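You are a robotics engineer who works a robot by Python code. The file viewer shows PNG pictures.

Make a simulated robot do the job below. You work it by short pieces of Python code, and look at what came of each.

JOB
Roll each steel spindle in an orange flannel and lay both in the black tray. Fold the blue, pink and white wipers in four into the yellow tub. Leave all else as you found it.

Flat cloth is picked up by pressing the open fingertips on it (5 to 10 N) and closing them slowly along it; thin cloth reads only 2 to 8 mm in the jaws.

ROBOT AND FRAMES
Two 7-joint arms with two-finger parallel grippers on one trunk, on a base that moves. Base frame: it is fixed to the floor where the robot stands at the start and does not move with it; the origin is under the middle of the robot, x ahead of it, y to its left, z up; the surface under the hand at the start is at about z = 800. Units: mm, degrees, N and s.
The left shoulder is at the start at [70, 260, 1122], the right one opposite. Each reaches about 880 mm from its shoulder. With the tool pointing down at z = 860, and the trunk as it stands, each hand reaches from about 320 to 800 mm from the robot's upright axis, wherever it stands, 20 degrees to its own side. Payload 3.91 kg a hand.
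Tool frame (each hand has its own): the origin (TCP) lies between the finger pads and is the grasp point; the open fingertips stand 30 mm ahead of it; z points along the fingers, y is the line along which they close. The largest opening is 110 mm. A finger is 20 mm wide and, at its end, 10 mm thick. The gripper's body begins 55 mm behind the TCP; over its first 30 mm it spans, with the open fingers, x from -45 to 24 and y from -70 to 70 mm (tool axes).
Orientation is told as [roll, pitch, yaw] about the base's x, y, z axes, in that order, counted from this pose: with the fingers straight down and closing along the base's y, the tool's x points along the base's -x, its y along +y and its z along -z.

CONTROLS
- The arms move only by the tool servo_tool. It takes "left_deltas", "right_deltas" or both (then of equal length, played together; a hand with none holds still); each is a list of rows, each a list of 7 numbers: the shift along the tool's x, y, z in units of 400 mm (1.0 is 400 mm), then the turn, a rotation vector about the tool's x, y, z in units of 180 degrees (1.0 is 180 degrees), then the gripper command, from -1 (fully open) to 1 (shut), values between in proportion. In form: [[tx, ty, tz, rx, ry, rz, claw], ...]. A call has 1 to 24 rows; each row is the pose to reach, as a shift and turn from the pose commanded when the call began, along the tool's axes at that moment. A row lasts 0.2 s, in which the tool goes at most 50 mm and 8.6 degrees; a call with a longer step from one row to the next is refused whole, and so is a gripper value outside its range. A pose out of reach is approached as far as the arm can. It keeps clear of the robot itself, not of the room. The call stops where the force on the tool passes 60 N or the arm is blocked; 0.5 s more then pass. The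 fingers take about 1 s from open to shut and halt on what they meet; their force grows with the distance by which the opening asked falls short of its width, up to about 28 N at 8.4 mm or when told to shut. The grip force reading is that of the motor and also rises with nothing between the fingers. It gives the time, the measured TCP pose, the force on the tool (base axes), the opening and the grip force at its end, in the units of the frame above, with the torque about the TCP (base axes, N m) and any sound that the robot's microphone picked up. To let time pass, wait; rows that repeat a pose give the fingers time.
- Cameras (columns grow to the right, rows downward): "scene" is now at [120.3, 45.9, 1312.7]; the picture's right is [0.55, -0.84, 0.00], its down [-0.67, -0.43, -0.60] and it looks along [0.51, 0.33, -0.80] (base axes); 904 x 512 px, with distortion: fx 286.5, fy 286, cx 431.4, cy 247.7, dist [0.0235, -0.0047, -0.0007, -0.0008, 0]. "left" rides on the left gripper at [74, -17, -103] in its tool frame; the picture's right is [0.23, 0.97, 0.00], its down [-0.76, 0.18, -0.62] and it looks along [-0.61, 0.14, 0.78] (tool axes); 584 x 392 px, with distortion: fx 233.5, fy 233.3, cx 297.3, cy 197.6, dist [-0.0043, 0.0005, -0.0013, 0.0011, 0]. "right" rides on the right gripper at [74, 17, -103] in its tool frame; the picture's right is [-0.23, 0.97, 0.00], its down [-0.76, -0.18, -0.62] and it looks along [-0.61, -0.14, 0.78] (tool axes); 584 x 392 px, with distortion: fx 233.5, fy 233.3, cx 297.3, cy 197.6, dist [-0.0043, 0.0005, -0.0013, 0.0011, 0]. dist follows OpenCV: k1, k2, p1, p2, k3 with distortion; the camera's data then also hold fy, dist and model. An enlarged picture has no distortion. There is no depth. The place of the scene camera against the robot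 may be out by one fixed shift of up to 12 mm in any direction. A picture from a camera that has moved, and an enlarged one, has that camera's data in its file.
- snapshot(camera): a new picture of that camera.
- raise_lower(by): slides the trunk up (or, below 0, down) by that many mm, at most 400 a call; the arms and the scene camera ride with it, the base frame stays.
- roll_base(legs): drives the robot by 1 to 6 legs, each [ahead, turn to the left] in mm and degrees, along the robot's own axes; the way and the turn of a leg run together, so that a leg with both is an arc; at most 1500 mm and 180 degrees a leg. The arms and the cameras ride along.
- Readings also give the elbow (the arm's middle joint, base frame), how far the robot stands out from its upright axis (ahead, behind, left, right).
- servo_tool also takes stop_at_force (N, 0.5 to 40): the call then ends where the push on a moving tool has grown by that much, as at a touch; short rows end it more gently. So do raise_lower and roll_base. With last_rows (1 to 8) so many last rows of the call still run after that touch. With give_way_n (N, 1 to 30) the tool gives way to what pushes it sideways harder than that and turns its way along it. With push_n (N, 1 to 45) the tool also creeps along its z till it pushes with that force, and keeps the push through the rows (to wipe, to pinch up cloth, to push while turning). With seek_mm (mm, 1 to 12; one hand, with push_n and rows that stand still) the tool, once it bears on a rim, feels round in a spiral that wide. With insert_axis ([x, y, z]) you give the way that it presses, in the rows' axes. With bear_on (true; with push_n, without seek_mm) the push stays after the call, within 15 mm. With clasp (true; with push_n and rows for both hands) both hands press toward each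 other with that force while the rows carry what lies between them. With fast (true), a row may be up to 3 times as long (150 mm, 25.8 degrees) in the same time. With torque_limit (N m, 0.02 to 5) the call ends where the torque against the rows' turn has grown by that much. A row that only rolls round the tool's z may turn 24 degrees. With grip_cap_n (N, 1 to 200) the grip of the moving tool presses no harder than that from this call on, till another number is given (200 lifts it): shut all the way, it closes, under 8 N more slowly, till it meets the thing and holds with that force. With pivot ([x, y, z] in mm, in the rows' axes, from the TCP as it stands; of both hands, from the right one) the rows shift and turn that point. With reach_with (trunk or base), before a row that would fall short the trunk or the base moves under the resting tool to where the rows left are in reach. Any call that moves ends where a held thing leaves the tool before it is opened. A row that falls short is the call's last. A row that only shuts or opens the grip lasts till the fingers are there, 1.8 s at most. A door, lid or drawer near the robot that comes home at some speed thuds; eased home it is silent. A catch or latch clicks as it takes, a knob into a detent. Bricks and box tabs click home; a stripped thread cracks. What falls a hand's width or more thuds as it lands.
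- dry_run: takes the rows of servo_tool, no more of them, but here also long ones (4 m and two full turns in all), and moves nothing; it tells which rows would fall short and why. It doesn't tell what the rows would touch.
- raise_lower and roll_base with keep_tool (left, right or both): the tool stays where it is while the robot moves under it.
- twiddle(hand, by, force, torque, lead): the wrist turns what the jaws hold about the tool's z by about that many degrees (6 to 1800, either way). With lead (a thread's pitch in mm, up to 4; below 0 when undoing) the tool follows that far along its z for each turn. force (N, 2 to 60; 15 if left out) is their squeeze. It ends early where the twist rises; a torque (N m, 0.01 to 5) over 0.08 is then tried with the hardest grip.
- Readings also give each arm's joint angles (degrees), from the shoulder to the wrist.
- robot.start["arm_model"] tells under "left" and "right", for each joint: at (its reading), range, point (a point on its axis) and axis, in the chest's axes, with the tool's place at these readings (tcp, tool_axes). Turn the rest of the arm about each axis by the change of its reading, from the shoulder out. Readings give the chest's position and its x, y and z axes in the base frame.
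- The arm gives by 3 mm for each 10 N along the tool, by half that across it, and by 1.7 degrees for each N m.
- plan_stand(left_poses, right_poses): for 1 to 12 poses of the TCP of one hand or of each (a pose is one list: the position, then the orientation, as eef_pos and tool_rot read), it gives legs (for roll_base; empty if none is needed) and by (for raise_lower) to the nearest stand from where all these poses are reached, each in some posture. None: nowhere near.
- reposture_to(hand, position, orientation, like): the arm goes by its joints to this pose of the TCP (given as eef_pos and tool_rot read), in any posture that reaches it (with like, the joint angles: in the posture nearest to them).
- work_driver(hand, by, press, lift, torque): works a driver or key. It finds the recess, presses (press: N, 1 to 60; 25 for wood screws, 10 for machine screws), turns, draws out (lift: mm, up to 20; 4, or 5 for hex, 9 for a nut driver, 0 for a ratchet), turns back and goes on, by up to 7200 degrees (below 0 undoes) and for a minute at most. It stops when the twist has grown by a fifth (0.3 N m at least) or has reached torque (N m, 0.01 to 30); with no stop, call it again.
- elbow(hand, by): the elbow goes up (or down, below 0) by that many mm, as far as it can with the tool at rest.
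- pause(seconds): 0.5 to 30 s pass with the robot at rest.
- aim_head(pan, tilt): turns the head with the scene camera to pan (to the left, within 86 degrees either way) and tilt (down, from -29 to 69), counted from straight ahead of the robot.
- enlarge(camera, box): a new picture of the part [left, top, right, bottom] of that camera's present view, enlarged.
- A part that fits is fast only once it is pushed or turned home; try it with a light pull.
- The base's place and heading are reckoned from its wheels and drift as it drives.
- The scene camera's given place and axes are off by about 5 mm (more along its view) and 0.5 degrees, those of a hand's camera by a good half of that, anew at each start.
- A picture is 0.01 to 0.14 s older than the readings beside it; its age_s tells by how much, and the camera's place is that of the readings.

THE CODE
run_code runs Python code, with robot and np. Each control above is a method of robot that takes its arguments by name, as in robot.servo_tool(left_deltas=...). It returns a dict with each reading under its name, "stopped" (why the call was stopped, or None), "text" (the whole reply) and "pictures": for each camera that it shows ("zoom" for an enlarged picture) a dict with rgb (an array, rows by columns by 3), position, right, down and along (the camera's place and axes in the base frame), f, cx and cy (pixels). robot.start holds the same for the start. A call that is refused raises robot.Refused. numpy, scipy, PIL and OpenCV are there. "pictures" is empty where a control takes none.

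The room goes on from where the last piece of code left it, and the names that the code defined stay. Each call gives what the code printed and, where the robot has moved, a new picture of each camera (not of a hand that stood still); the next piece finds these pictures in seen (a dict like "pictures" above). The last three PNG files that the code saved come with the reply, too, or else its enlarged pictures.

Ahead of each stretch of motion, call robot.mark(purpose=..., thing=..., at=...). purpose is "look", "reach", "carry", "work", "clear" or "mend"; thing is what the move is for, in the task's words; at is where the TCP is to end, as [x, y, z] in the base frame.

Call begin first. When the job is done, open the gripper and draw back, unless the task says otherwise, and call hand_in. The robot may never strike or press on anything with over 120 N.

Request:
begin()

```text
The code runs in /workdir/runs/start0.
t: 0.0
left_eef_pos: [383.0, 521.9, 1064.3]
left_tool_rot: [-0.1, 0.0, 0.0]
left_contact_force: [0.0, 0.0, 0.0]
left_ft_torque: [0.0, 0.0, 0.0]
left_gripper_width: 110.0
left_grip_force: 0.0
left_joint angles: [-8.7, 129.5, 8.8, 111.0, -71.7, 35.3, 123.1]
left_elbow: [137.0, 549.0, 1359.0]
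right_eef_pos: [446.5, -381.9, 1071.3]
right_tool_rot: [-0.1, 0.0, -0.1]
right_contact_force: [0.0, 0.0, 0.0]
right_ft_torque: [0.0, 0.0, 0.0]
right_gripper_width: 110.0
right_grip_force: 0.1
right_joint angles: [-29.6, 136.3, 40.6, 113.4, -73.2, 35.7, 146.7]
right_elbow: [232.0, -507.0, 1361.0]
trunk travel left (down, up): [-632.0, 308.0]
robot x, y, heading: [1.7, -0.2, -0.1]
stands out: [500.0, 280.0, 630.0, 590.0]
chest position: [0.1, 0.1, 1122.3]
chest axes: [[1.0, 0.0, -0.0001], [0.0, 1.0, -0.0001], [0.0001, 0.0001, 1.0]]
head pan, tilt: [33.1, 52.8]
at 0 s; pictures: scene, right, left
```

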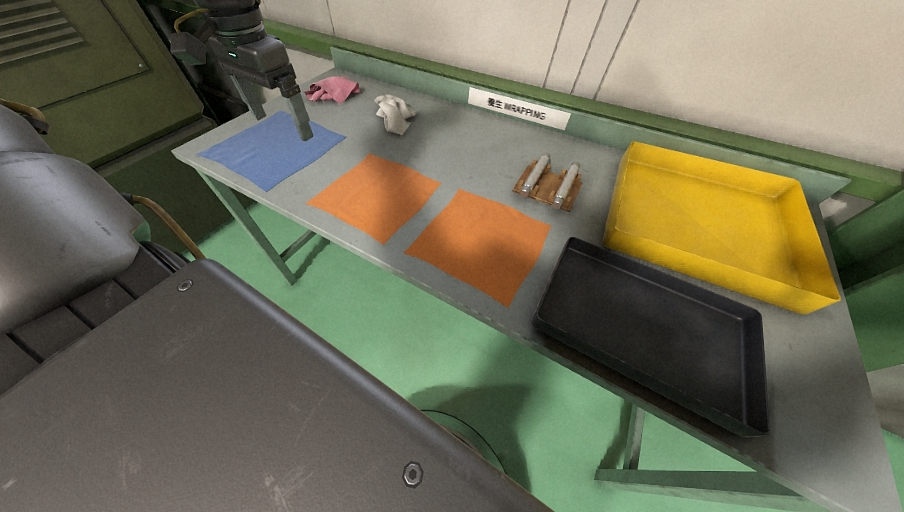

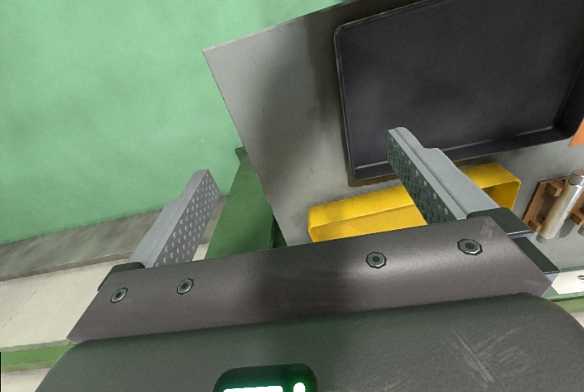

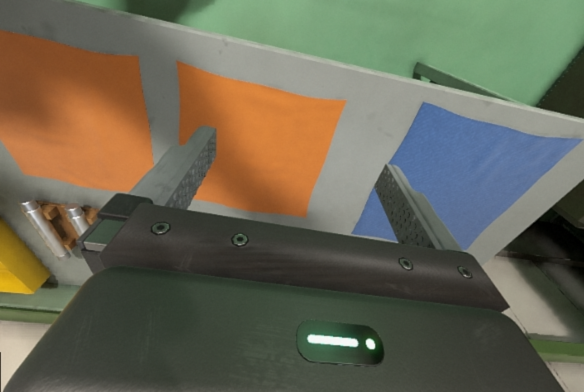

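```python
import numpy as np, cv2
from PIL import Image
print(robot.start.keys())
for k,v in robot.start['pictures'].items():
    print(k,{a:(b if a!='rgb' else b.shape) for a,b in v.items()})
print(robot.start['arm_model'])
a=robot.enlarge(camera='scene',box=[170,50,450,250])
b=robot.enlarge(camera='scene',box=[380,120,660,320])
c=robot.enlarge(camera='scene',box=[500,120,880,460])
print({a:(b if a!='rgb' else b.shape) for a,b in a['pictures']['zoom'].items()})
```

```text
dict_keys(['stopped', 'text', 't', 'left_eef_pos', 'left_tool_rot', 'left_contact_force', 'left_ft_torque', 'left_gripper_width', 'left_grip_force', 'left_joint angles', 'left_elbow', 'right_eef_pos', 'right_tool_rot', 'right_contact_force', 'right_ft_torque', 'right_gripper_width', 'right_grip_force', 'right_joint angles', 'right_elbow', 'trunk travel left (down, up)', 'robot x, y, heading', 'stands out', 'chest position', 'chest axes', 'head pan, tilt', 'pictures', 'arm_model'])
scene {'position': array([ 120.3,   45.9, 1312.7]), 'right': array([ 0.5461, -0.8377,  0.    ]), 'down': array([-0.6672, -0.4349, -0.6047]), 'along': array([ 0.5066,  0.3302, -0.7965]), 'f': 286.5, 'cx': 431.4, 'cy': 247.7, 'fy': 286.0, 'dist': array([ 0.0235, -0.0047, -0.0007, -0.0008,  0.    ]), 'model': 'radial', 'age_s': 0.032, 'rgb': (512, 904, 3)}
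right {'position': array([ 373.4, -364.6, 1173.1]), 'right': array([0.2283, 0.9736, 0.    ]), 'down': array([ 0.7607, -0.1785,  0.6242]), 'along': array([ 0.6077, -0.1425, -0.7813]), 'f': 233.5, 'cx': 297.3, 'cy': 197.6, 'fy': 233.3, 'dist': array([-0.0043,  0.0005, -0.0013,  0.0011,  0.    ]), 'model': 'radial', 'age_s': 0.024, 'rgb': (392, 584, 3)}
left {'position': array([ 308.5,  505.1, 1166.9]), 'right': array([-0.2284,  0.9735, -0.0017]), 'down': array([0.7612, 0.1798, 0.6231]), 'along': array([ 0.6069,  0.1411, -0.7821]), 'f': 233.5, 'cx': 297.3, 'cy': 197.6, 'fy': 233.3, 'dist': array([-0.0043,  0.0005, -0.0013,  0.0011,  0.    ]), 'model': 'radial', 'age_s': 0.04, 'rgb': (392, 584, 3)}
{'left': {'at': [-8.68, 129.54, 8.79, 111.01, -71.68, 35.28, 123.15], 'range': [[-66.0, 170.0], [-23.0, 147.0], [-147.0, 147.0], [2.0, 144.0], [-84.0, 84.0], [-115.0, 115.0], [-172.0, 172.0]], 'point': [[69.9, 187.7, 0.1], [69.9, 260.1, 0.1], [80.8, 347.6, 71.5], [137.0, 548.9, 237.2], [358.4, 484.9, 195.7], [382.8, 522.2, 132.3], [382.8, 522.1, 77.3]], 'axis': [[0.0, -1.0, -0.0001], [0.9886, 0.0, -0.1508], [-0.096, -0.7712, -0.6293], [0.0362, 0.6291, -0.7765], [-0.4463, -0.685, -0.5758], [-0.8375, 0.5464, -0.001], [0.0004, 0.0024, 1.0]], 'slides': [False, False, False, False, False, False, False], 'tcp': [382.8, 521.8, -57.7], 'tool_axes': [[-1.0, -0.0004, 0.0004], [-0.0004, 1.0, -0.0024], [-0.0004, -0.0024, -1.0]]}, 'right': {'at': [-29.57, 136.34, 40.55, 113.37, -73.18, 35.67, 146.67], 'range': [[-66.0, 170.0], [-23.0, 147.0], [-147.0, 147.0], [2.0, 144.0], [-84.0, 84.0], [-115.0, 115.0], [-172.0, 172.0]], 'point': [[69.9, -187.8, 0.1], [69.9, -260.2, 0.1], [110.4, -338.6, 71.5], [232.3, -506.9, 238.7], [408.4, -357.0, 202.2], [446.2, -381.9, 139.2], [446.2, -382.0, 84.2]], 'axis':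 [[0.0, -1.0, -0.0001], [-0.8698, 0.0, 0.4934], [0.3569, -0.6904, 0.6293], [-0.3068, 0.5497, 0.777], [0.6776, -0.4472, 0.5838], [0.551, 0.8345, -0.0003], [0.0006, -0.0008, -1.0]], 'slides': [False, False, False, False, False, False, False], 'tcp': [446.3, -382.1, -50.8], 'tool_axes': [[-1.0, 0.0019, -0.0006], [0.0019, 1.0, -0.0008], [0.0006, -0.0008, -1.0]]}}
{'position': array([ 120.3,   45.9, 1312.7]), 'right': array([ 0.5461, -0.8377,  0.    ]), 'down': array([-0.6672, -0.4349, -0.6047]), 'along': array([ 0.5066,  0.3302, -0.7965]), 'f': 741.3, 'cx': 760.0, 'cy': 506.6, 'age_s': 0.032, 'rgb': (513, 904, 3)}
at 0 s; pictures: 002_zoom.png, 003_zoom.png, 004_zoom.png
```

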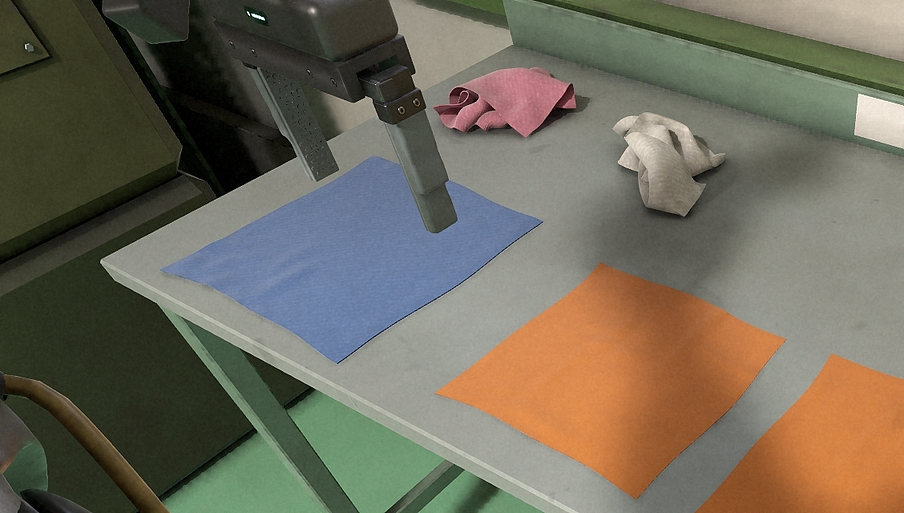

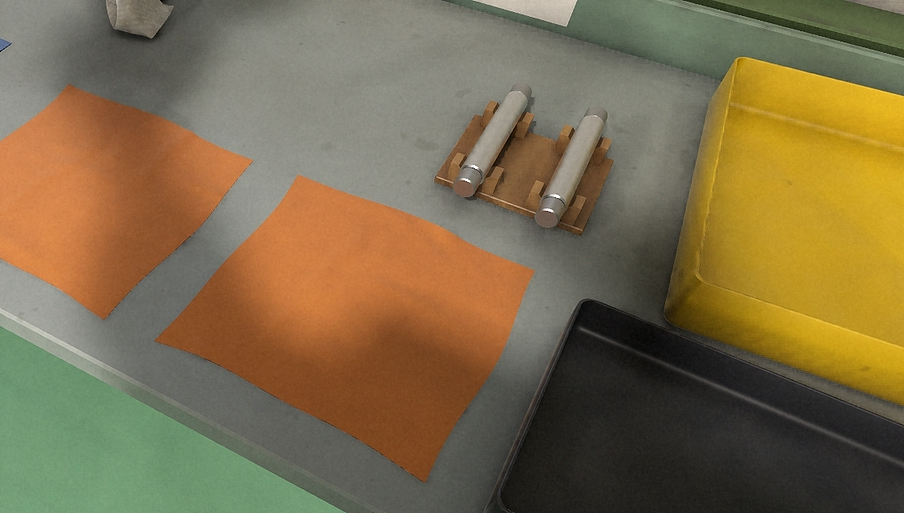

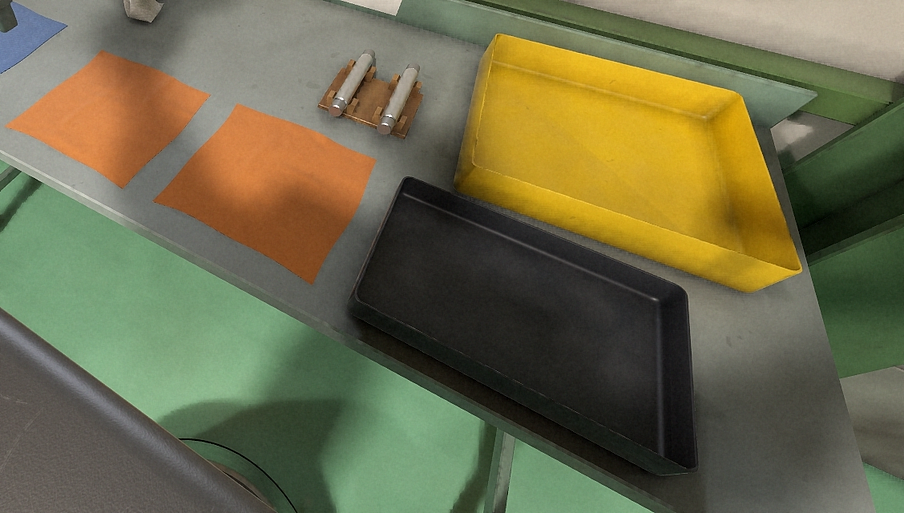

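```python
from scipy.spatial.transform import Rotation as Rot
def proj(cam,P):
    P=np.asarray(P,float); d=P-np.array(cam['position'])
    x=d@np.array(cam['right']); y=d@np.array(cam['down']); z=d@np.array(cam['along'])
    z=np.where(z<1e-3,1e-3,z)
    x=x/z;y=y/z
    if 'dist' in cam and cam['dist'] is not None:
        k1,k2,p1,p2,k3=cam['dist']; r2=np.minimum(x*x+y*y,5)
        s=1+k1*r2+k2*r2**2+k3*r2**3
        x,y=x*s+2*p1*x*y+p2*(r2+2*x*x), y*s+p1*(r2+2*y*y)+2*p2*x*y
    return np.stack([cam['cx']+cam['f']*x,cam['cy']+cam.get('fy',cam['f'])*y],-1)
def ray(cam,u,v):
    x=(u-cam['cx'])/cam['f'];y=(v-cam['cy'])/cam.get('fy',cam['f'])
    if 'dist' in cam and cam['dist'] is not None:
        p=cv2.undistortPoints(np.array([[[x,y]]],float),np.eye(3),np.array(cam['dist'],float))[0,0]; x,y=p
    d=np.array(cam['right'])*x+np.array(cam['down'])*y+np.array(cam['along'])
    return np.array(cam['position'],float),d/np.linalg.norm(d)
def bp(cam,u,v,z=800):
    o,d=ray(cam,u,v); return o+d*(z-o[2])/d[2]
def tri(*obs):
    A=np.zeros((3,3));b=np.zeros(3);rs=[]
    for cam,u,v in obs:
        o,d=ray(cam,u,v);M=np.eye(3)-np.outer(d,d);A+=M;b+=M@o;rs.append((M,o))
    p=np.linalg.solve(A,b); return p,[round(float(np.linalg.norm(M@(p-o))),1) for M,o in rs]
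def top(cam,xr,yr,z=800,s=1.0,grid=50,name=None):
    # image: up=+x, left=+y
    xs=np.arange(xr[1],xr[0],-1/s); ys=np.arange(yr[1],yr[0],-1/s)
    X,Y=np.meshgrid(xs,ys,indexing='ij'); P=np.stack([X,Y,np.full_like(X,z)],-1)
    uv=proj(cam,P).astype(np.float32)
    im=cv2.remap(np.ascontiguousarray(cam['rgb']),uv[...,0],uv[...,1],cv2.INTER_CUBIC)
    raw=im.copy()
    if grid:
        ov=im.copy()
        for x in range(int(np.ceil(xr[0]/grid))*grid,int(xr[1])+1,grid):
            r=int(round((xr[1]-x)*s)); cv2.line(ov,(0,r),(im.shape[1],r),(255,255,255),1)
        for y in range(int(np.ceil(yr[0]/grid))*grid,int(yr[1])+1,grid):
            c=int(round((yr[1]-y)*s)); cv2.line(ov,(c,0),(c,im.shape[0]),(255,255,255),1)
        im=cv2.addWeighted(ov,0.25,im,0.75,0)
        for x in range(int(np.ceil(xr[0]/grid))*grid,int(xr[1])+1,grid):
            r=int(round((xr[1]-x)*s)); cv2.putText(im,str(x),(2,r-2),0,0.4,(0,255,255),1)
        for y in range(int(np.ceil(yr[0]/grid))*grid,int(yr[1])+1,grid):
            c=int(round((yr[1]-y)*s)); cv2.putText(im,str(y),(c+2,12),0,0.4,(0,255,255),1)
    if name: Image.fromarray(im).save(name)
    return im if name else raw
S0=robot.start['pictures']
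top(S0['scene'],(200,950),(-700,1100),s=0.9,grid=100,name='top.png')
top(S0['left'],(200,950),(-200,1100),s=0.9,grid=100,name='topl.png')
top(S0['right'],(200,950),(-800,400),s=0.9,grid=100,name='topr.png');
```

```text
at 0 s; pictures: top.png, topl.png, topr.png
```

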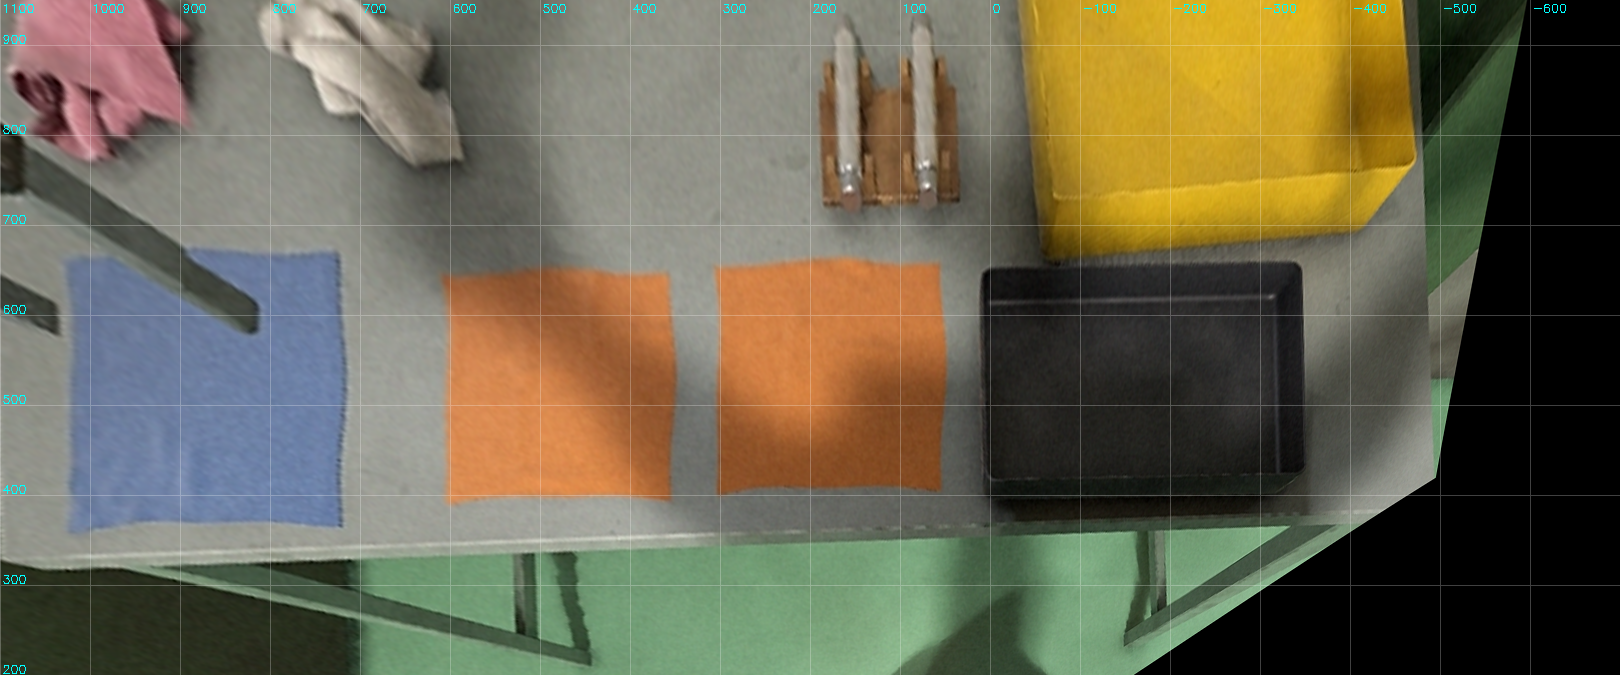

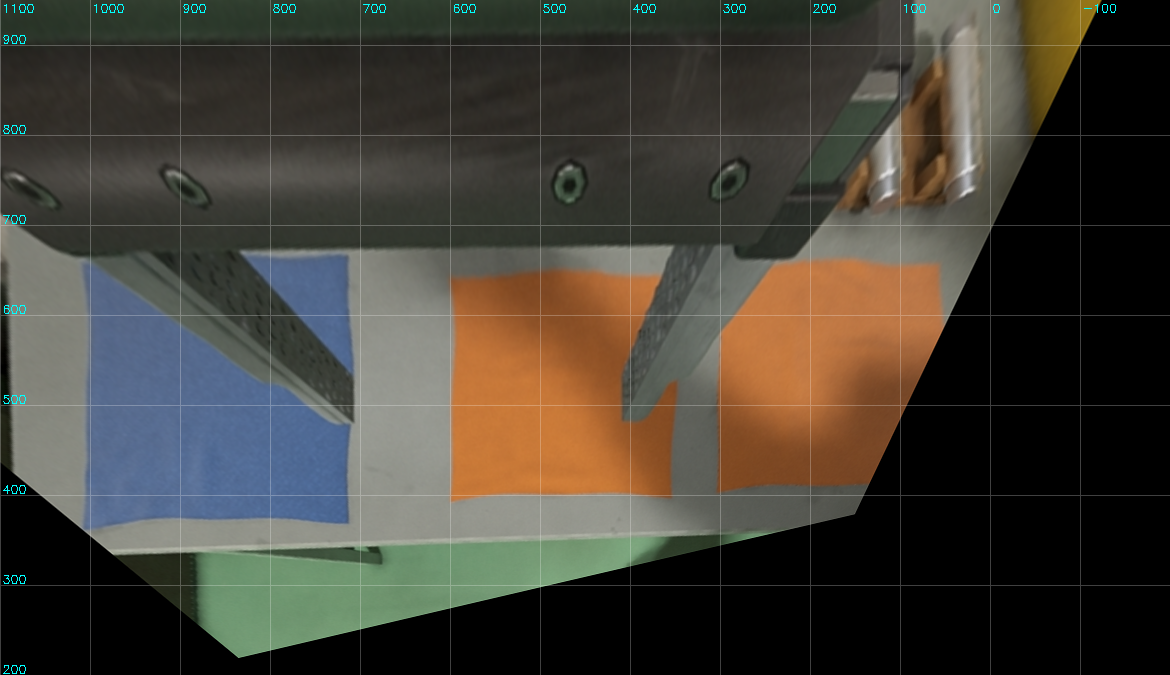

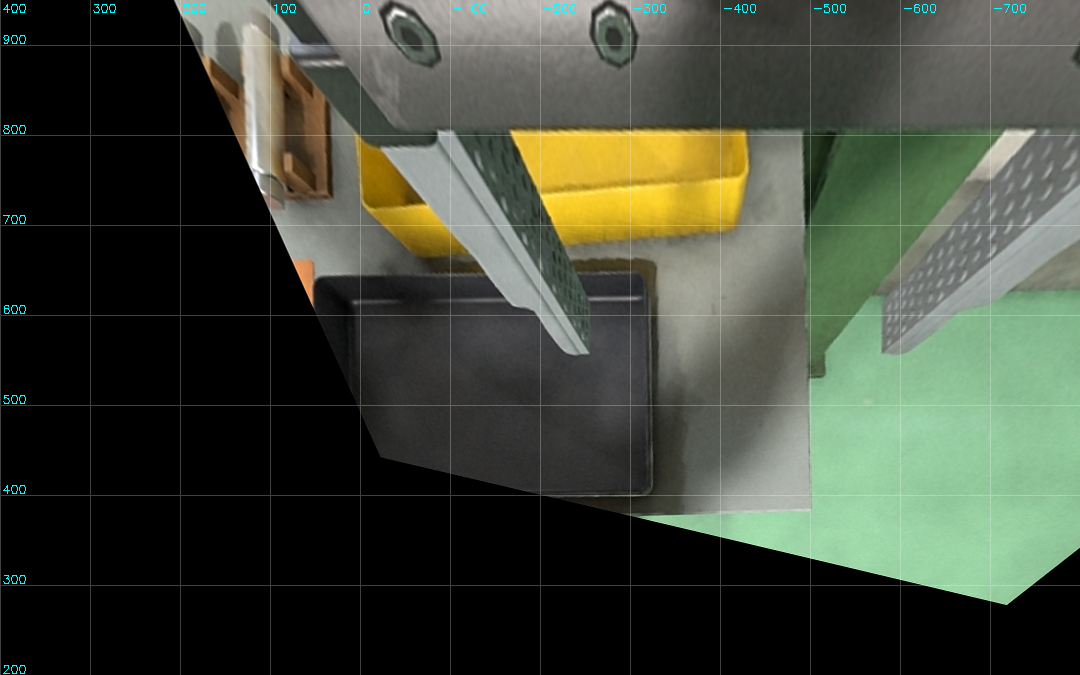

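```python
top(S0['scene'],(250,1200),(-600,1250),s=0.8,grid=100,name='top.png')
z1=robot.enlarge(camera='scene',box=[490,135,610,225])['pictures']['zoom']
z2=robot.enlarge(camera='scene',box=[285,55,435,150])['pictures']['zoom']
z3=robot.enlarge(camera='left',box=[0,180,140,280])['pictures']['zoom']
z4=robot.enlarge(camera='right',box=[484,150,584,260])['pictures']['zoom']
Image.fromarray(np.vstack([z1['rgb'],z2['rgb']])).save('a.png')
print(z1['rgb'].shape,z3['rgb'].shape,z4['rgb'].shape)
Image.fromarray(np.vstack([z3['rgb'],z4['rgb']])).save('b.png')
```

```text
(513, 904, 3) (391, 584, 3) (391, 584, 3)
at 0 s; pictures: top.png, a.png, b.png
```

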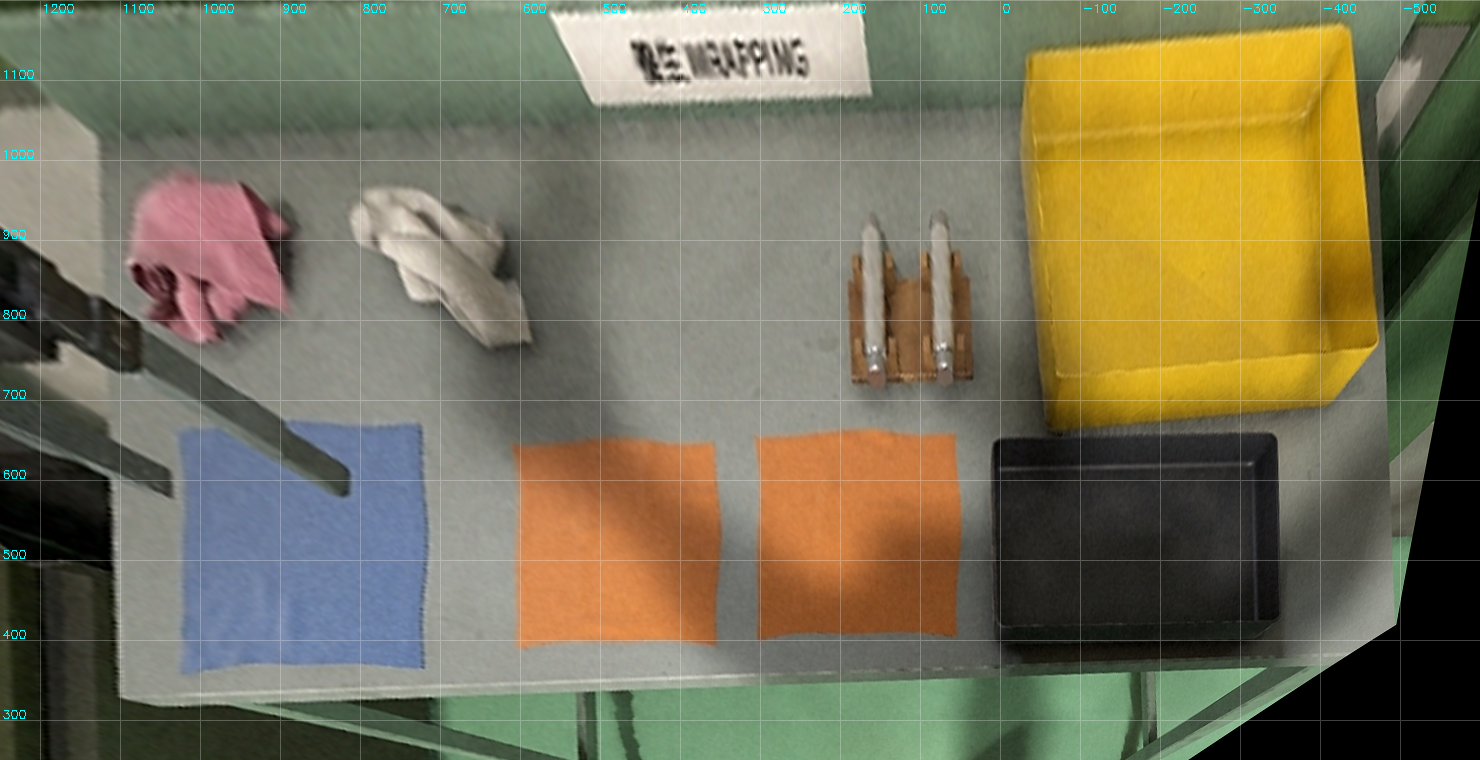

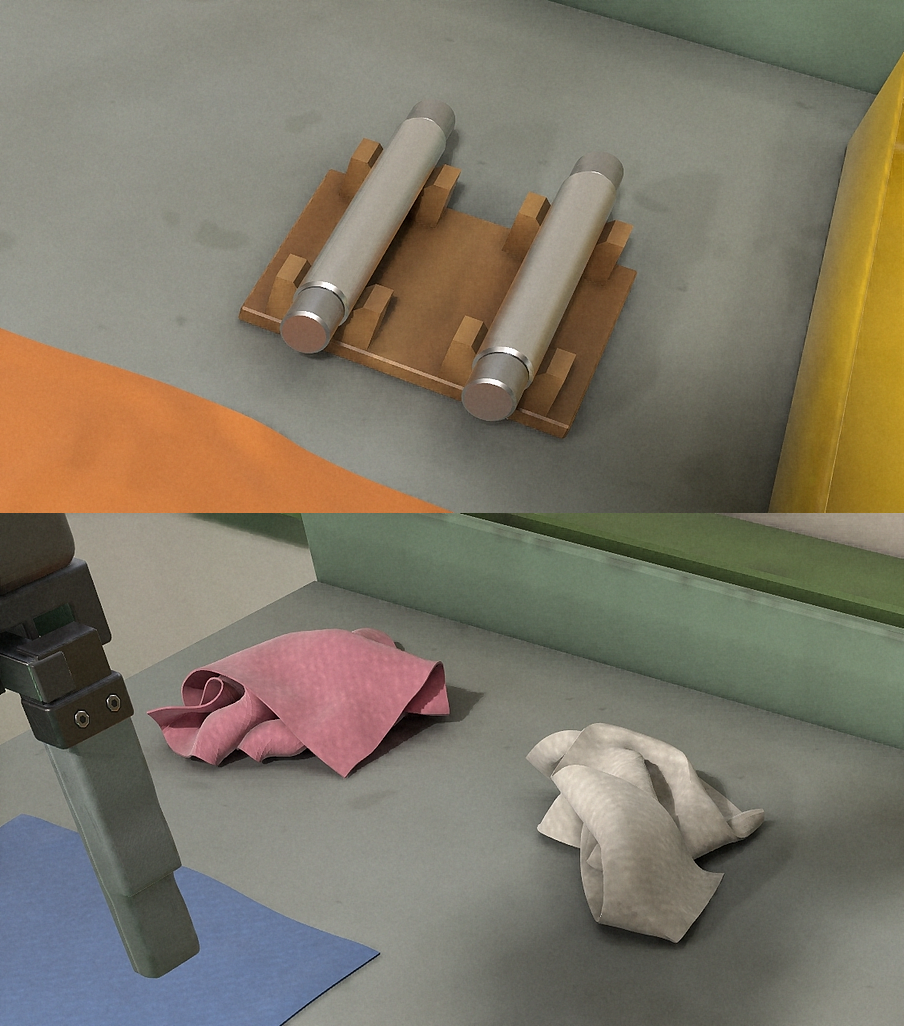

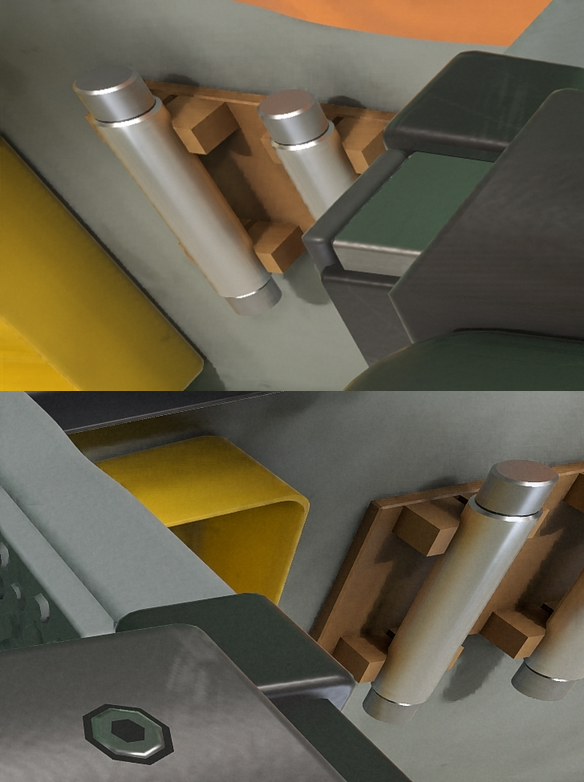

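```python
np.set_printoptions(precision=1,suppress=True)
print('B near',tri((z1,489,399),(z3,104,79),(z4,524,81)), tri((z3,104,79),(z4,524,81)))
print('A near',tri((z1,305,331),(z3,288,102)))
# cloth corners
def corners(cam,xr,yr,col,z=800):
    im=top(cam,xr,yr,z=z,s=2,grid=0); hsv=cv2.cvtColor(im,cv2.COLOR_RGB2HSV)
    if col=='orange': m=(hsv[...,0]>4)&(hsv[...,0]<19)&(hsv[...,1]>120)
    if col=='blue': m=(hsv[...,0]>100)&(hsv[...,0]<125)&(hsv[...,1]>60)
    if col=='pink': m=((hsv[...,0]>160)|(hsv[...,0]<4))&(hsv[...,1]>60)
    n,l,st,_=cv2.connectedComponentsWithStats(m.astype(np.uint8)); k=1+np.argmax(st[1:,4])
    r,c=np.nonzero(l==k); P=np.stack([xr[1]-r/2,yr[1]-c/2],1)
    return np.array([P[np.argmax(P@np.array(d))] for d in [(-1,1),(-1,-1),(1,-1),(1,1)]])
for nm,xr,yr,col in [('F1',(350,700),(20,330),'orange'),('F2',(350,700),(330,650),'orange'),('blue',(330,720),(680,1080),'blue')]:
    cs=corners(S0['scene'],xr,yr,col); cl=corners(S0['left'],xr,yr,col)
    print(nm,'\n',cs,'\n',cl)
    for p,q in zip(cs,cl):
        print(tri((S0['scene'],*proj(S0['scene'],[*p,800])),(S0['left'],*proj(S0['left'],[*q,800]))))
sc=S0['scene'];R0=S0['right']
print('tray rim',tri((sc,760,311),(R0,350,183)),tri((sc,570,238),(R0,578,139)),tri((sc,768,433),(R0,336,28)))
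print('tub rim',tri((sc,839,298),(R0,308,228)),tri((sc,610,227),(R0,521,180)))
```

```text
B near (array([698.3,  66.3, 828.5]), [1.1, 1.6, 2.2]) (array([698.6,  65.5, 828.8]), [1.8, 1.8])
A near (array([693.5, 147.6, 828.3]), [0.9, 0.9])
F1 
 [[402.  302. ]
 [407.   55.5]
 [656.5  59. ]
 [651.5 303. ]] 
 [[404.5 303.5]
 [413.5 134. ]
 [654.5  58.5]
 [653.5 242. ]]
(array([404.1, 302.9, 798.1]), [0.9, 0.9])
(array([439.7,  58.2, 729.3]), [6.1, 6.1])
(array([654.5,  59. , 800.9]), [0.7, 0.7])
(array([603.7, 278.9, 849.5]), [2.4, 2.4])
F2 
 [[394.5 602. ]
 [397.  356.5]
 [643.5 360. ]
 [643.  606. ]] 
 [[394.5 599. ]
 [399.  354.5]
 [643.  369.5]
 [640.5 599. ]]
(array([393.3, 598.3, 803.2]), [0.5, 0.5])
(array([397.5, 355.5, 801.4]), [1.1, 1.1])
(array([652.7, 365.7, 790.2]), [0.6, 0.6])
(array([634.3, 597.1, 807.7]), [0.6, 0.6])
blue 
 [[ 364.5 1019.5]
 [ 367.   722. ]
 [ 665.   727.5]
 [ 657.5 1020.5]] 
 [[ 364.  1006.5]
 [ 370.   714. ]
 [ 478.5  713. ]
 [ 655.  1006. ]]
(array([360.6, 994.6, 811. ]), [2.7, 2.7])
(array([366.2, 711.2, 807. ]), [2.9, 2.9])
(array([473.9, 598.6, 927.9]), [68.9, 68.9])
(array([629.4, 969.2, 826.9]), [0.2, 0.2])
tray rim (array([ 634.7, -326.9,  823.1]), [0.2, 0.2]) (array([611.8,  10.8, 839.9]), [6.4, 6.4]) (array([ 402.6, -322. ,  837.1]), [4.6, 4.6])
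tub rim (array([ 708.5, -420.5,  849.1]), [2.2, 2.2]) (array([672.9, -51. , 848.6]), [1.8, 1.8])
at 0 s; pictures: none, as the robot has not moved
```

```python
import time
top(z1,(660,920),(0,220),z=828.5,s=3,grid=20,name='sp.png')
print('legs',bp(sc,292,282,0),bp(sc,597,478,0),bp(sc,330,243,0),bp(sc,632,470,0))
print('cabinet foot',bp(sc,200,245,0),bp(sc,248,205,0))
print('base rim',[bp(sc,u,v,zz) for zz in (0,200,300) for u,v in [(420,411),(460,420),(500,460)]])
for nm,l,r in [('all',[[800,890,840,0,-25,0],[420,500,830,0,0,0],[660,720,830,0,0,0]],[[785,66,850,0,0,0],[780,-310,860,0,-25,0],[420,300,830,0,0,0]])]:
    print(robot.plan_stand(left_poses=l,right_poses=r)['text'])
```

```text
legs [ 366.6 1078.3    0. ] [ 417.1 -460.1    0. ] [ 662.5 1101.6    0. ] [ 508.9 -558.4    0. ]
cabinet foot [ 249.6 1706.3    0. ] [ 601.3 1762.3    0. ]
base rim [array([242.9, 179.8,   0. ]), array([303.4,  30.7,   0. ]), array([ 274.8, -153.1,    0. ]), array([224.2, 159.4, 200. ]), array([275.5,  33.1, 200. ]), array([ 251.2, -122.8,  200. ]), array([214.9, 149.2, 300. ]), array([261.5,  34.2, 300. ]), array([ 239.5, -107.6,  300. ])]
legs: [[0.0, 38.7], [480.2, 0.0], [0.0, -38.7]]
by: 200.0
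at 0 s; pictures: scene, sp.png
```

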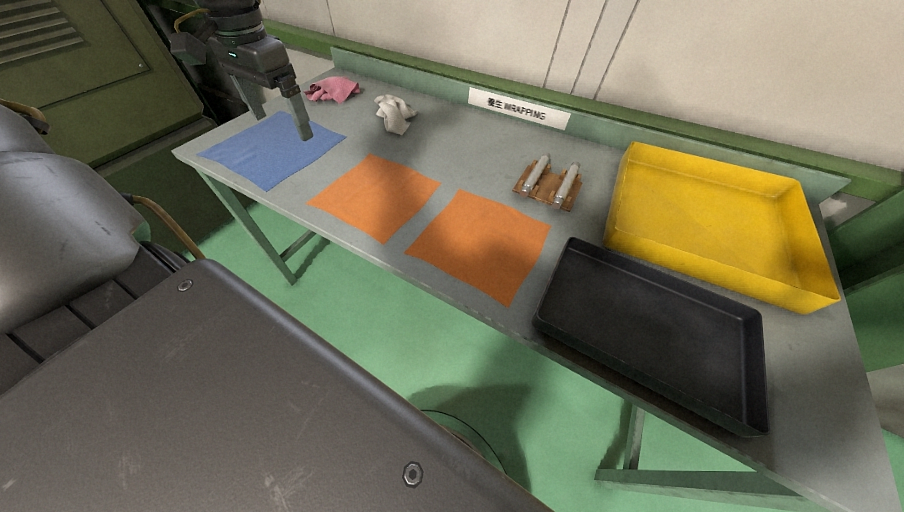

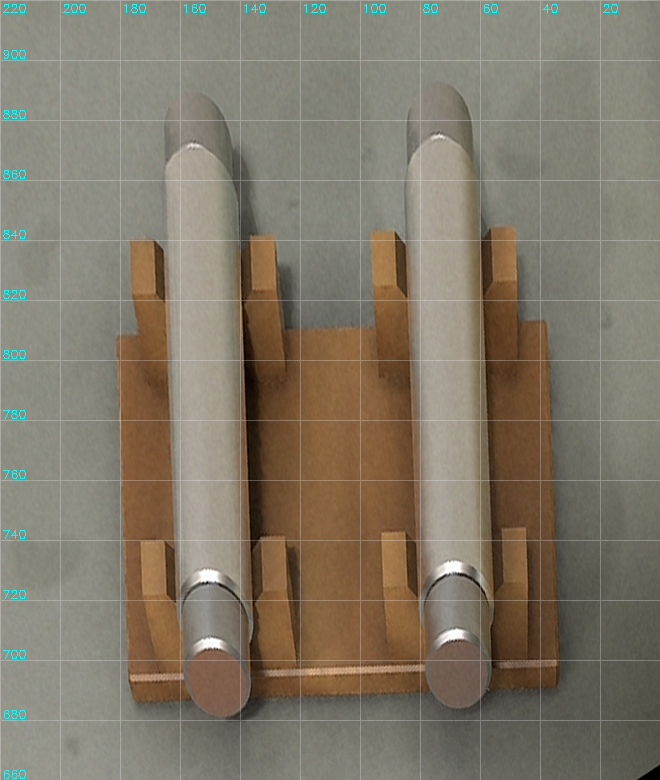

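```python
from scipy.optimize import least_squares
AM=robot.start['arm_model']
R0m=np.diag([-1.,1,-1])
def Rrpy(r): return Rot.from_euler('xyz',r,degrees=True).as_matrix()@R0m
def rpyR(R): return Rot.from_matrix(R@R0m.T).as_euler('xyz',degrees=True)
def fk(h,q,full=False):
    m=AM[h];R=np.eye(3);t=np.zeros(3);pts=[]
    for i in range(7):
        p=np.array(m['point'][i]);a=np.array(m['axis'][i]);a=a/np.linalg.norm(a)
        pts.append(R@p+t)
        Ri=Rot.from_rotvec(a*np.radians(q[i]-m['at'][i])).as_matrix()
        t=R@(p-Ri@p)+t;R=R@Ri
    P=R@np.array(m['tcp'])+t;Rt=R@np.array(m['tool_axes']).T
    return (P,Rt,pts) if full else (P,Rt)
def ik(h,p,rpy,stand=(0,0,0,1122.3),q0=None,margin=3):
    Rz=Rot.from_euler('z',stand[2],degrees=True).as_matrix()
    pl=Rz.T@(np.array(p,float)-[stand[0],stand[1],stand[3]]);Rl=Rz.T@Rrpy(rpy)
    rg=np.array(AM[h]['range']);lo=rg[:,0]+margin;hi=rg[:,1]-margin
    q0=np.clip(np.array(AM[h]['at'] if q0 is None else q0,float),lo+.1,hi-.1)
    def f(q):
        P,R=fk(h,q);return np.r_[P-pl,300*Rot.from_matrix(R@Rl.T).as_rotvec(),0.01*(q-q0)]
    r=least_squares(f,q0,bounds=(lo,hi));return r.x,float(np.linalg.norm(r.fun[:6]))
def test(st,items):
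    for nm,h,p,r in items:
        q,e=ik(h,p,r,st);el=fk(h,q,True)[2][3]+[st[0],st[1],st[3]]
        print(f'{nm:14s}{h:6s}err {e:5.1f}',np.round(q),'elbow',np.round(el))
items=[('spB','right',[786,70,848],[0,0,2]),('spA','right',[783,151,848],[0,0,2]),
('F1 place','right',[480,180,835],[0,0,90]),('F1 place-','right',[480,180,835],[0,0,-90]),('F2 place','right',[470,478,835],[0,0,90]),
('F1 edgeL','left',[420,260,830],[0,0,-90]),('F1 edgeL0','left',[420,270,830],[0,0,0]),('F1 edgeR','right',[420,100,830],[0,0,90]),
('F2 edgeR','right',[420,400,830],[0,0,90]),('F2 edgeR0','right',[420,390,830],[0,0,0]),('F2 edgeL','left',[420,560,830],[0,0,-90]),
('palm F1','right',[450,180,840],[0,-60,0]),('palm F1b','right',[620,180,840],[0,-60,0]),('palm F2','left',[450,478,840],[0,-60,0]),
('palmY F1','left',[530,250,840],[0,-60,-90]),('palmY F2','right',[520,400,840],[0,-60,90]),
('tray','right',[560,-160,840],[0,0,90]),('tray-','right',[560,-160,840],[0,0,-90]),('tub','right',[780,-140,850],[0,-20,0]),('tub2','right',[790,-310,850],[0,-35,-20]),('tub3','right',[930,-140,850],[0,-45,0]),
('pink','left',[810,890,830],[0,-25,20]),('blue','left',[660,720,830],[0,0,0]),('blue','left',[380,1000,830],[0,0,0])]
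for st in [(80,330,0,1122.3)]:
    print(st);test(st,items)
print([bp(sc,u,v,z) for z in (1200,1230) for u,v in [(200,260),(550,510)]])
```

```text
(80, 330, 0, 1122.3)
spB           right err 142.6 [-63. 144.  44.  92. -45.  16. 145.] elbow [ 444. -135. 1247.]
spA           right err 177.8 [-63. 144.  49.  98. -44.  13. 151.] elbow [ 444. -134. 1249.]
F1 place      right err  91.2 [-63. 144.  52. 135. -51.   0.  92.] elbow [ 444. -133. 1251.]
F1 place-     right err 372.4 [-63. 144.  43.  76. -81.  57. 169.] elbow [ 444. -136. 1247.]
F2 place      right err 318.4 [-63. 144.  64. 137. -39.   3. 101.] elbow [ 443. -130. 1257.]
F1 edgeL      left  err 257.9 [-63. 144.  62. 141. -42.   3. 102.] elbow [ 444.  790. 1256.]
F1 edgeL0     left  err 265.8 [-63. 144.  48. 139. -29.  -4. 169.] elbow [ 444.  794. 1249.]
F1 edgeR      right err  39.3 [-63. 144.  44. 141. -51.  -6.  93.] elbow [ 444. -135. 1247.]
F2 edgeR      right err 258.0 [-63. 144.  62. 141. -42.   3. 102.] elbow [ 444. -131. 1256.]
F2 edgeR0     right err 265.9 [-63. 144.  48. 139. -29.  -4. 169.] elbow [ 444. -134. 1249.]
F2 edgeL      left  err  39.2 [-63. 144.  44. 141. -51.  -6.  93.] elbow [ 444.  795. 1247.]
palm F1       right err 166.6 [-63. 144.  24. 141.  -2. -61. 140.] elbow [ 442. -143. 1239.]
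palm F1b      right err 118.5 [-63. 144.  31. 135.  -9. -60. 144.] elbow [ 443. -140. 1242.]
palm F2       left  err 167.6 [-63. 144.  24. 141.  -2. -60. 140.] elbow [ 442.  802. 1240.]
palmY F1      left  err 187.6 [-63. 144.  41. 130.   5.   1.  85.] elbow [ 444.  796. 1246.]
palmY F2      right err 178.5 [-63. 144.  40. 131.   6.   1.  84.] elbow [ 444. -137. 1246.]
tray          right err   0.0 [-53. 132.  18. 101. -45.  16.  44.] elbow [ 376. -205. 1255.]
tray-         right err 152.3 [-63. 126.  42.  65. -81.  35. 169.] elbow [ 371. -226. 1210.]
tub           right err  37.0 [-63. 144.  20.  77. -23.  16. 139.] elbow [ 442. -144. 1238.]
tub2          right err  47.4 [-63. 142.  -0.  68.  -4.   8. 158.] elbow [ 429. -164. 1230.]
tub3          right err 124.4 [-63. 144.  18.  75.  -5.  -1. 141.] elbow [ 441. -145. 1238.]
pink          left  err  69.4 [-63. 144.  10.  72. -16.  12. 157.] elbow [ 439.  808. 1236.]
blue          left  err  24.8 [-63. 144.  31.  92. -44.  19. 143.] elbow [ 443.  800. 1242.]
blue          left  err   0.0 [ -7. 110. -31. 100. -49.  14. 101.] elbow [ 191.  950. 1235.]
[array([ 126.2,  180. , 1200. ]), array([ 131.,   12., 1200.]), array([ 124.7,  144.3, 1230. ]), array([ 128.1,   21. , 1230. ])]
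at 0 s; pictures: none, as the robot has not moved
```

```python
seeds=[None,[20,70,0,90,0,0,90],[40,40,-30,80,30,-60,0],[30,90,-40,90,-60,-40,90],[60,30,0,60,0,-80,0],[0,100,-30,100,-49,14,60],[20,60,30,90,-40,-40,0],[80,80,-70,80,40,40,0]]
def ikm(h,p,r,st):
    out=[ik(h,p,r,st,q0=s) for s in seeds]
    return sorted(out,key=lambda a:round(a[1]))
def test(st,items):
    for nm,h,p,r in items:
        q,e=ikm(h,p,r,st)[0];el=fk(h,q,True)[2][3]
        print(f'{nm:14s}{h:6s}err {e:5.1f}',np.round(q),'elbow',np.round(el))
t0=time.time()
for st in [(80,330,0,1122.3),(80,330,0,1300)]:
    print(st);test(st,items)
print(time.time()-t0)
```

```text
(80, 330, 0, 1122.3)
spB           right err   0.0 [  97.    3. -141.   32.  -63.   46.  125.] elbow [ 449. -264.   20.]
spA           right err   0.0 [  97.   -4. -143.   32.  -61.   48.  134.] elbow [ 446. -214.   21.]
F1 place      right err   0.0 [  94.   23. -100.  127.  -81.   -3.  104.] elbow [ 430. -379.   18.]
F1 place-     right err   0.0 [ 113.   15. -129.  128.  -51.   -1.  -75.] elbow [ 421. -332.  125.]
F2 place      right err  13.5 [ 92. -20. -97.  84. -81.   2. 104.] elbow [ 415. -102.    8.]
F1 edgeL      left  err   0.0 [ 93. -13. -98. 108. -81.  -0. 121.] elbow [431. 143.  12.]
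F1 edgeL0     left  err 119.3 [  10.  -12.  -49.  112.    0. -112.   50.] elbow [ 156.  158. -355.]
F1 edgeR      right err   6.6 [ 118.   21. -144.  141.  -42.  -11.  102.] elbow [ 400. -376.  147.]
F2 edgeR      right err   0.0 [ 93. -13. -98. 107. -81.  -0. 121.] elbow [ 431. -143.   12.]
F2 edgeR0     right err 119.3 [  10.  -12.  -49.  112.   -0. -112.   50.] elbow [ 156. -158. -355.]
F2 edgeL      left  err   6.6 [ 118.   21. -144.  141.  -42.  -11.  102.] elbow [400. 376. 147.]
palm F1       right err  40.5 [-25. -20. -32. 141.  48. -42. -55.] elbow [ -54. -116. -329.]
palm F1b      right err   0.0 [ 45.  32. -63. 125. -41. -90. 109.] elbow [ 317. -438. -227.]
palm F2       left  err  39.7 [-25. -20. -32. 141.  49. -41. -56.] elbow [ -53.  115. -329.]
palmY F1      left  err   0.0 [ 50.  18. -59. 105. -54. -11.  59.] elbow [ 361.  354. -225.]
palmY F2      right err   0.0 [ 49.  20. -59. 108. -55. -12.  60.] elbow [ 355. -364. -228.]
tray          right err   0.0 [-53. 132.  18. 101. -45.  16.  44.] elbow [ 296. -535.  133.]
tray-         right err   0.0 [ -50.  144.   -1.  103.  -23.   20. -128.] elbow [ 325. -483.  172.]
tub           right err   0.0 [ 73.  37. -43.  42. -81. -35.  80.] elbow [ 378. -471.  -69.]
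tub2          right err   0.0 [ 64.  44. -22.  35. -54. -42.  59.] elbow [ 336. -513.  -97.]
tub3          right err   1.9 [ 73.  16.  26.  10.  -1. -42. -29.] elbow [ 424. -375.  -76.]
pink          left  err   0.0 [ 66.  33. -11.  29. -52. -60.  52.] elbow [ 376.  460. -102.]
blue          left  err   0.0 [  93.   42. -102.   78.  -81.    4.  126.] elbow [371. 492.   9.]
blue          left  err   0.0 [ -7. 110. -31. 100. -49.  14. 101.] elbow [111. 620. 113.]
(80, 330, 0, 1300)
spB           right err   0.0 [ 61.   2.  -3.  15. -15. -75.  13.] elbow [ 416. -272. -156.]
spA           right err   0.0 [ 62.  -5.  -5.  13.  -9. -75.  13.] elbow [ 416. -222. -151.]
F1 place      right err   0.0 [ 64.  23. -96. 106. -81. -27.  82.] elbow [ 393. -380. -160.]
F1 place-     right err   0.0 [  91.    8. -143.  110.  -39.  -15.  -85.] elbow [ 448. -292.  -17.]
F2 place      right err  10.9 [  20.  -20.  -56.   77.   22. -104.  -53.] elbow [ 204. -106. -320.]
F1 edgeL      left  err   0.0 [  64.  -12. -103.   86.  -81.  -25.   99.] elbow [ 395.  153. -164.]
F1 edgeL0     left  err   0.0 [   6.  -13.  -43.   97.  -14. -111.   57.] elbow [ 133.  156. -359.]
F1 edgeR      right err   0.0 [ 59.  37. -96. 120. -81. -33.  82.] elbow [ 344. -462. -168.]
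F2 edgeR      right err   0.0 [  64.  -12. -103.   86.  -81.  -25.   99.] elbow [ 395. -153. -164.]
F2 edgeR0     right err   0.0 [   6.  -13.  -43.   97.  -14. -111.   57.] elbow [ 133. -156. -359.]
F2 edgeL      left  err   0.0 [ 59.  37. -95. 120. -81. -34.  82.] elbow [ 344.  462. -168.]
palm F1       right err   0.0 [-23.   7. -39. 119.  44. -29. -12.] elbow [ -54. -288. -358.]
palm F1b      right err   0.0 [  8.  15. -49.  99.  43. -44.  11.] elbow [ 144. -334. -365.]
palm F2       left  err   0.0 [-23.   7. -39. 118.  44. -29. -13.] elbow [ -54.  287. -358.]
palmY F1      left  err   0.0 [ 38.  16. -67.  81. -40.  -1.  31.] elbow [ 309.  334. -286.]
palmY F2      right err   0.0 [ 37.  17. -67.  84. -41.  -2.  31.] elbow [ 300. -345. -289.]
tray          right err   0.0 [ 47.  54. -56.  75. -81. -22.  12.] elbow [ 259. -552. -153.]
tray-         right err   0.0 [  19.   20.    5.   83.   50. -112.   31.] elbow [ 214. -389. -327.]
tub           right err   0.0 [ 56.  28. -22.  25. -50. -42.  42.] elbow [ 368. -425. -167.]
tub2          right err  11.2 [  66.   31. -144.   10.   -6.   25.  148.] elbow [ 363. -442. -159.]
tub3          right err  56.2 [  67.   19. -142.   10.   -0.   16.  138.] elbow [ 397. -364. -163.]
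pink          left  err  18.2 [ 58.  21.  16.  10.  -0. -45.  -7.] elbow [ 382.  405. -161.]
blue          left  err   0.0 [ 57.  33. -58.  51. -81. -28.  98.] elbow [ 356.  447. -165.]
blue          left  err   0.0 [ -1.  77. -24.  79. -63.  -8.  80.] elbow [ 97. 626. -96.]
22.22739887237549
at 0 s; pictures: none, as the robot has not moved
```

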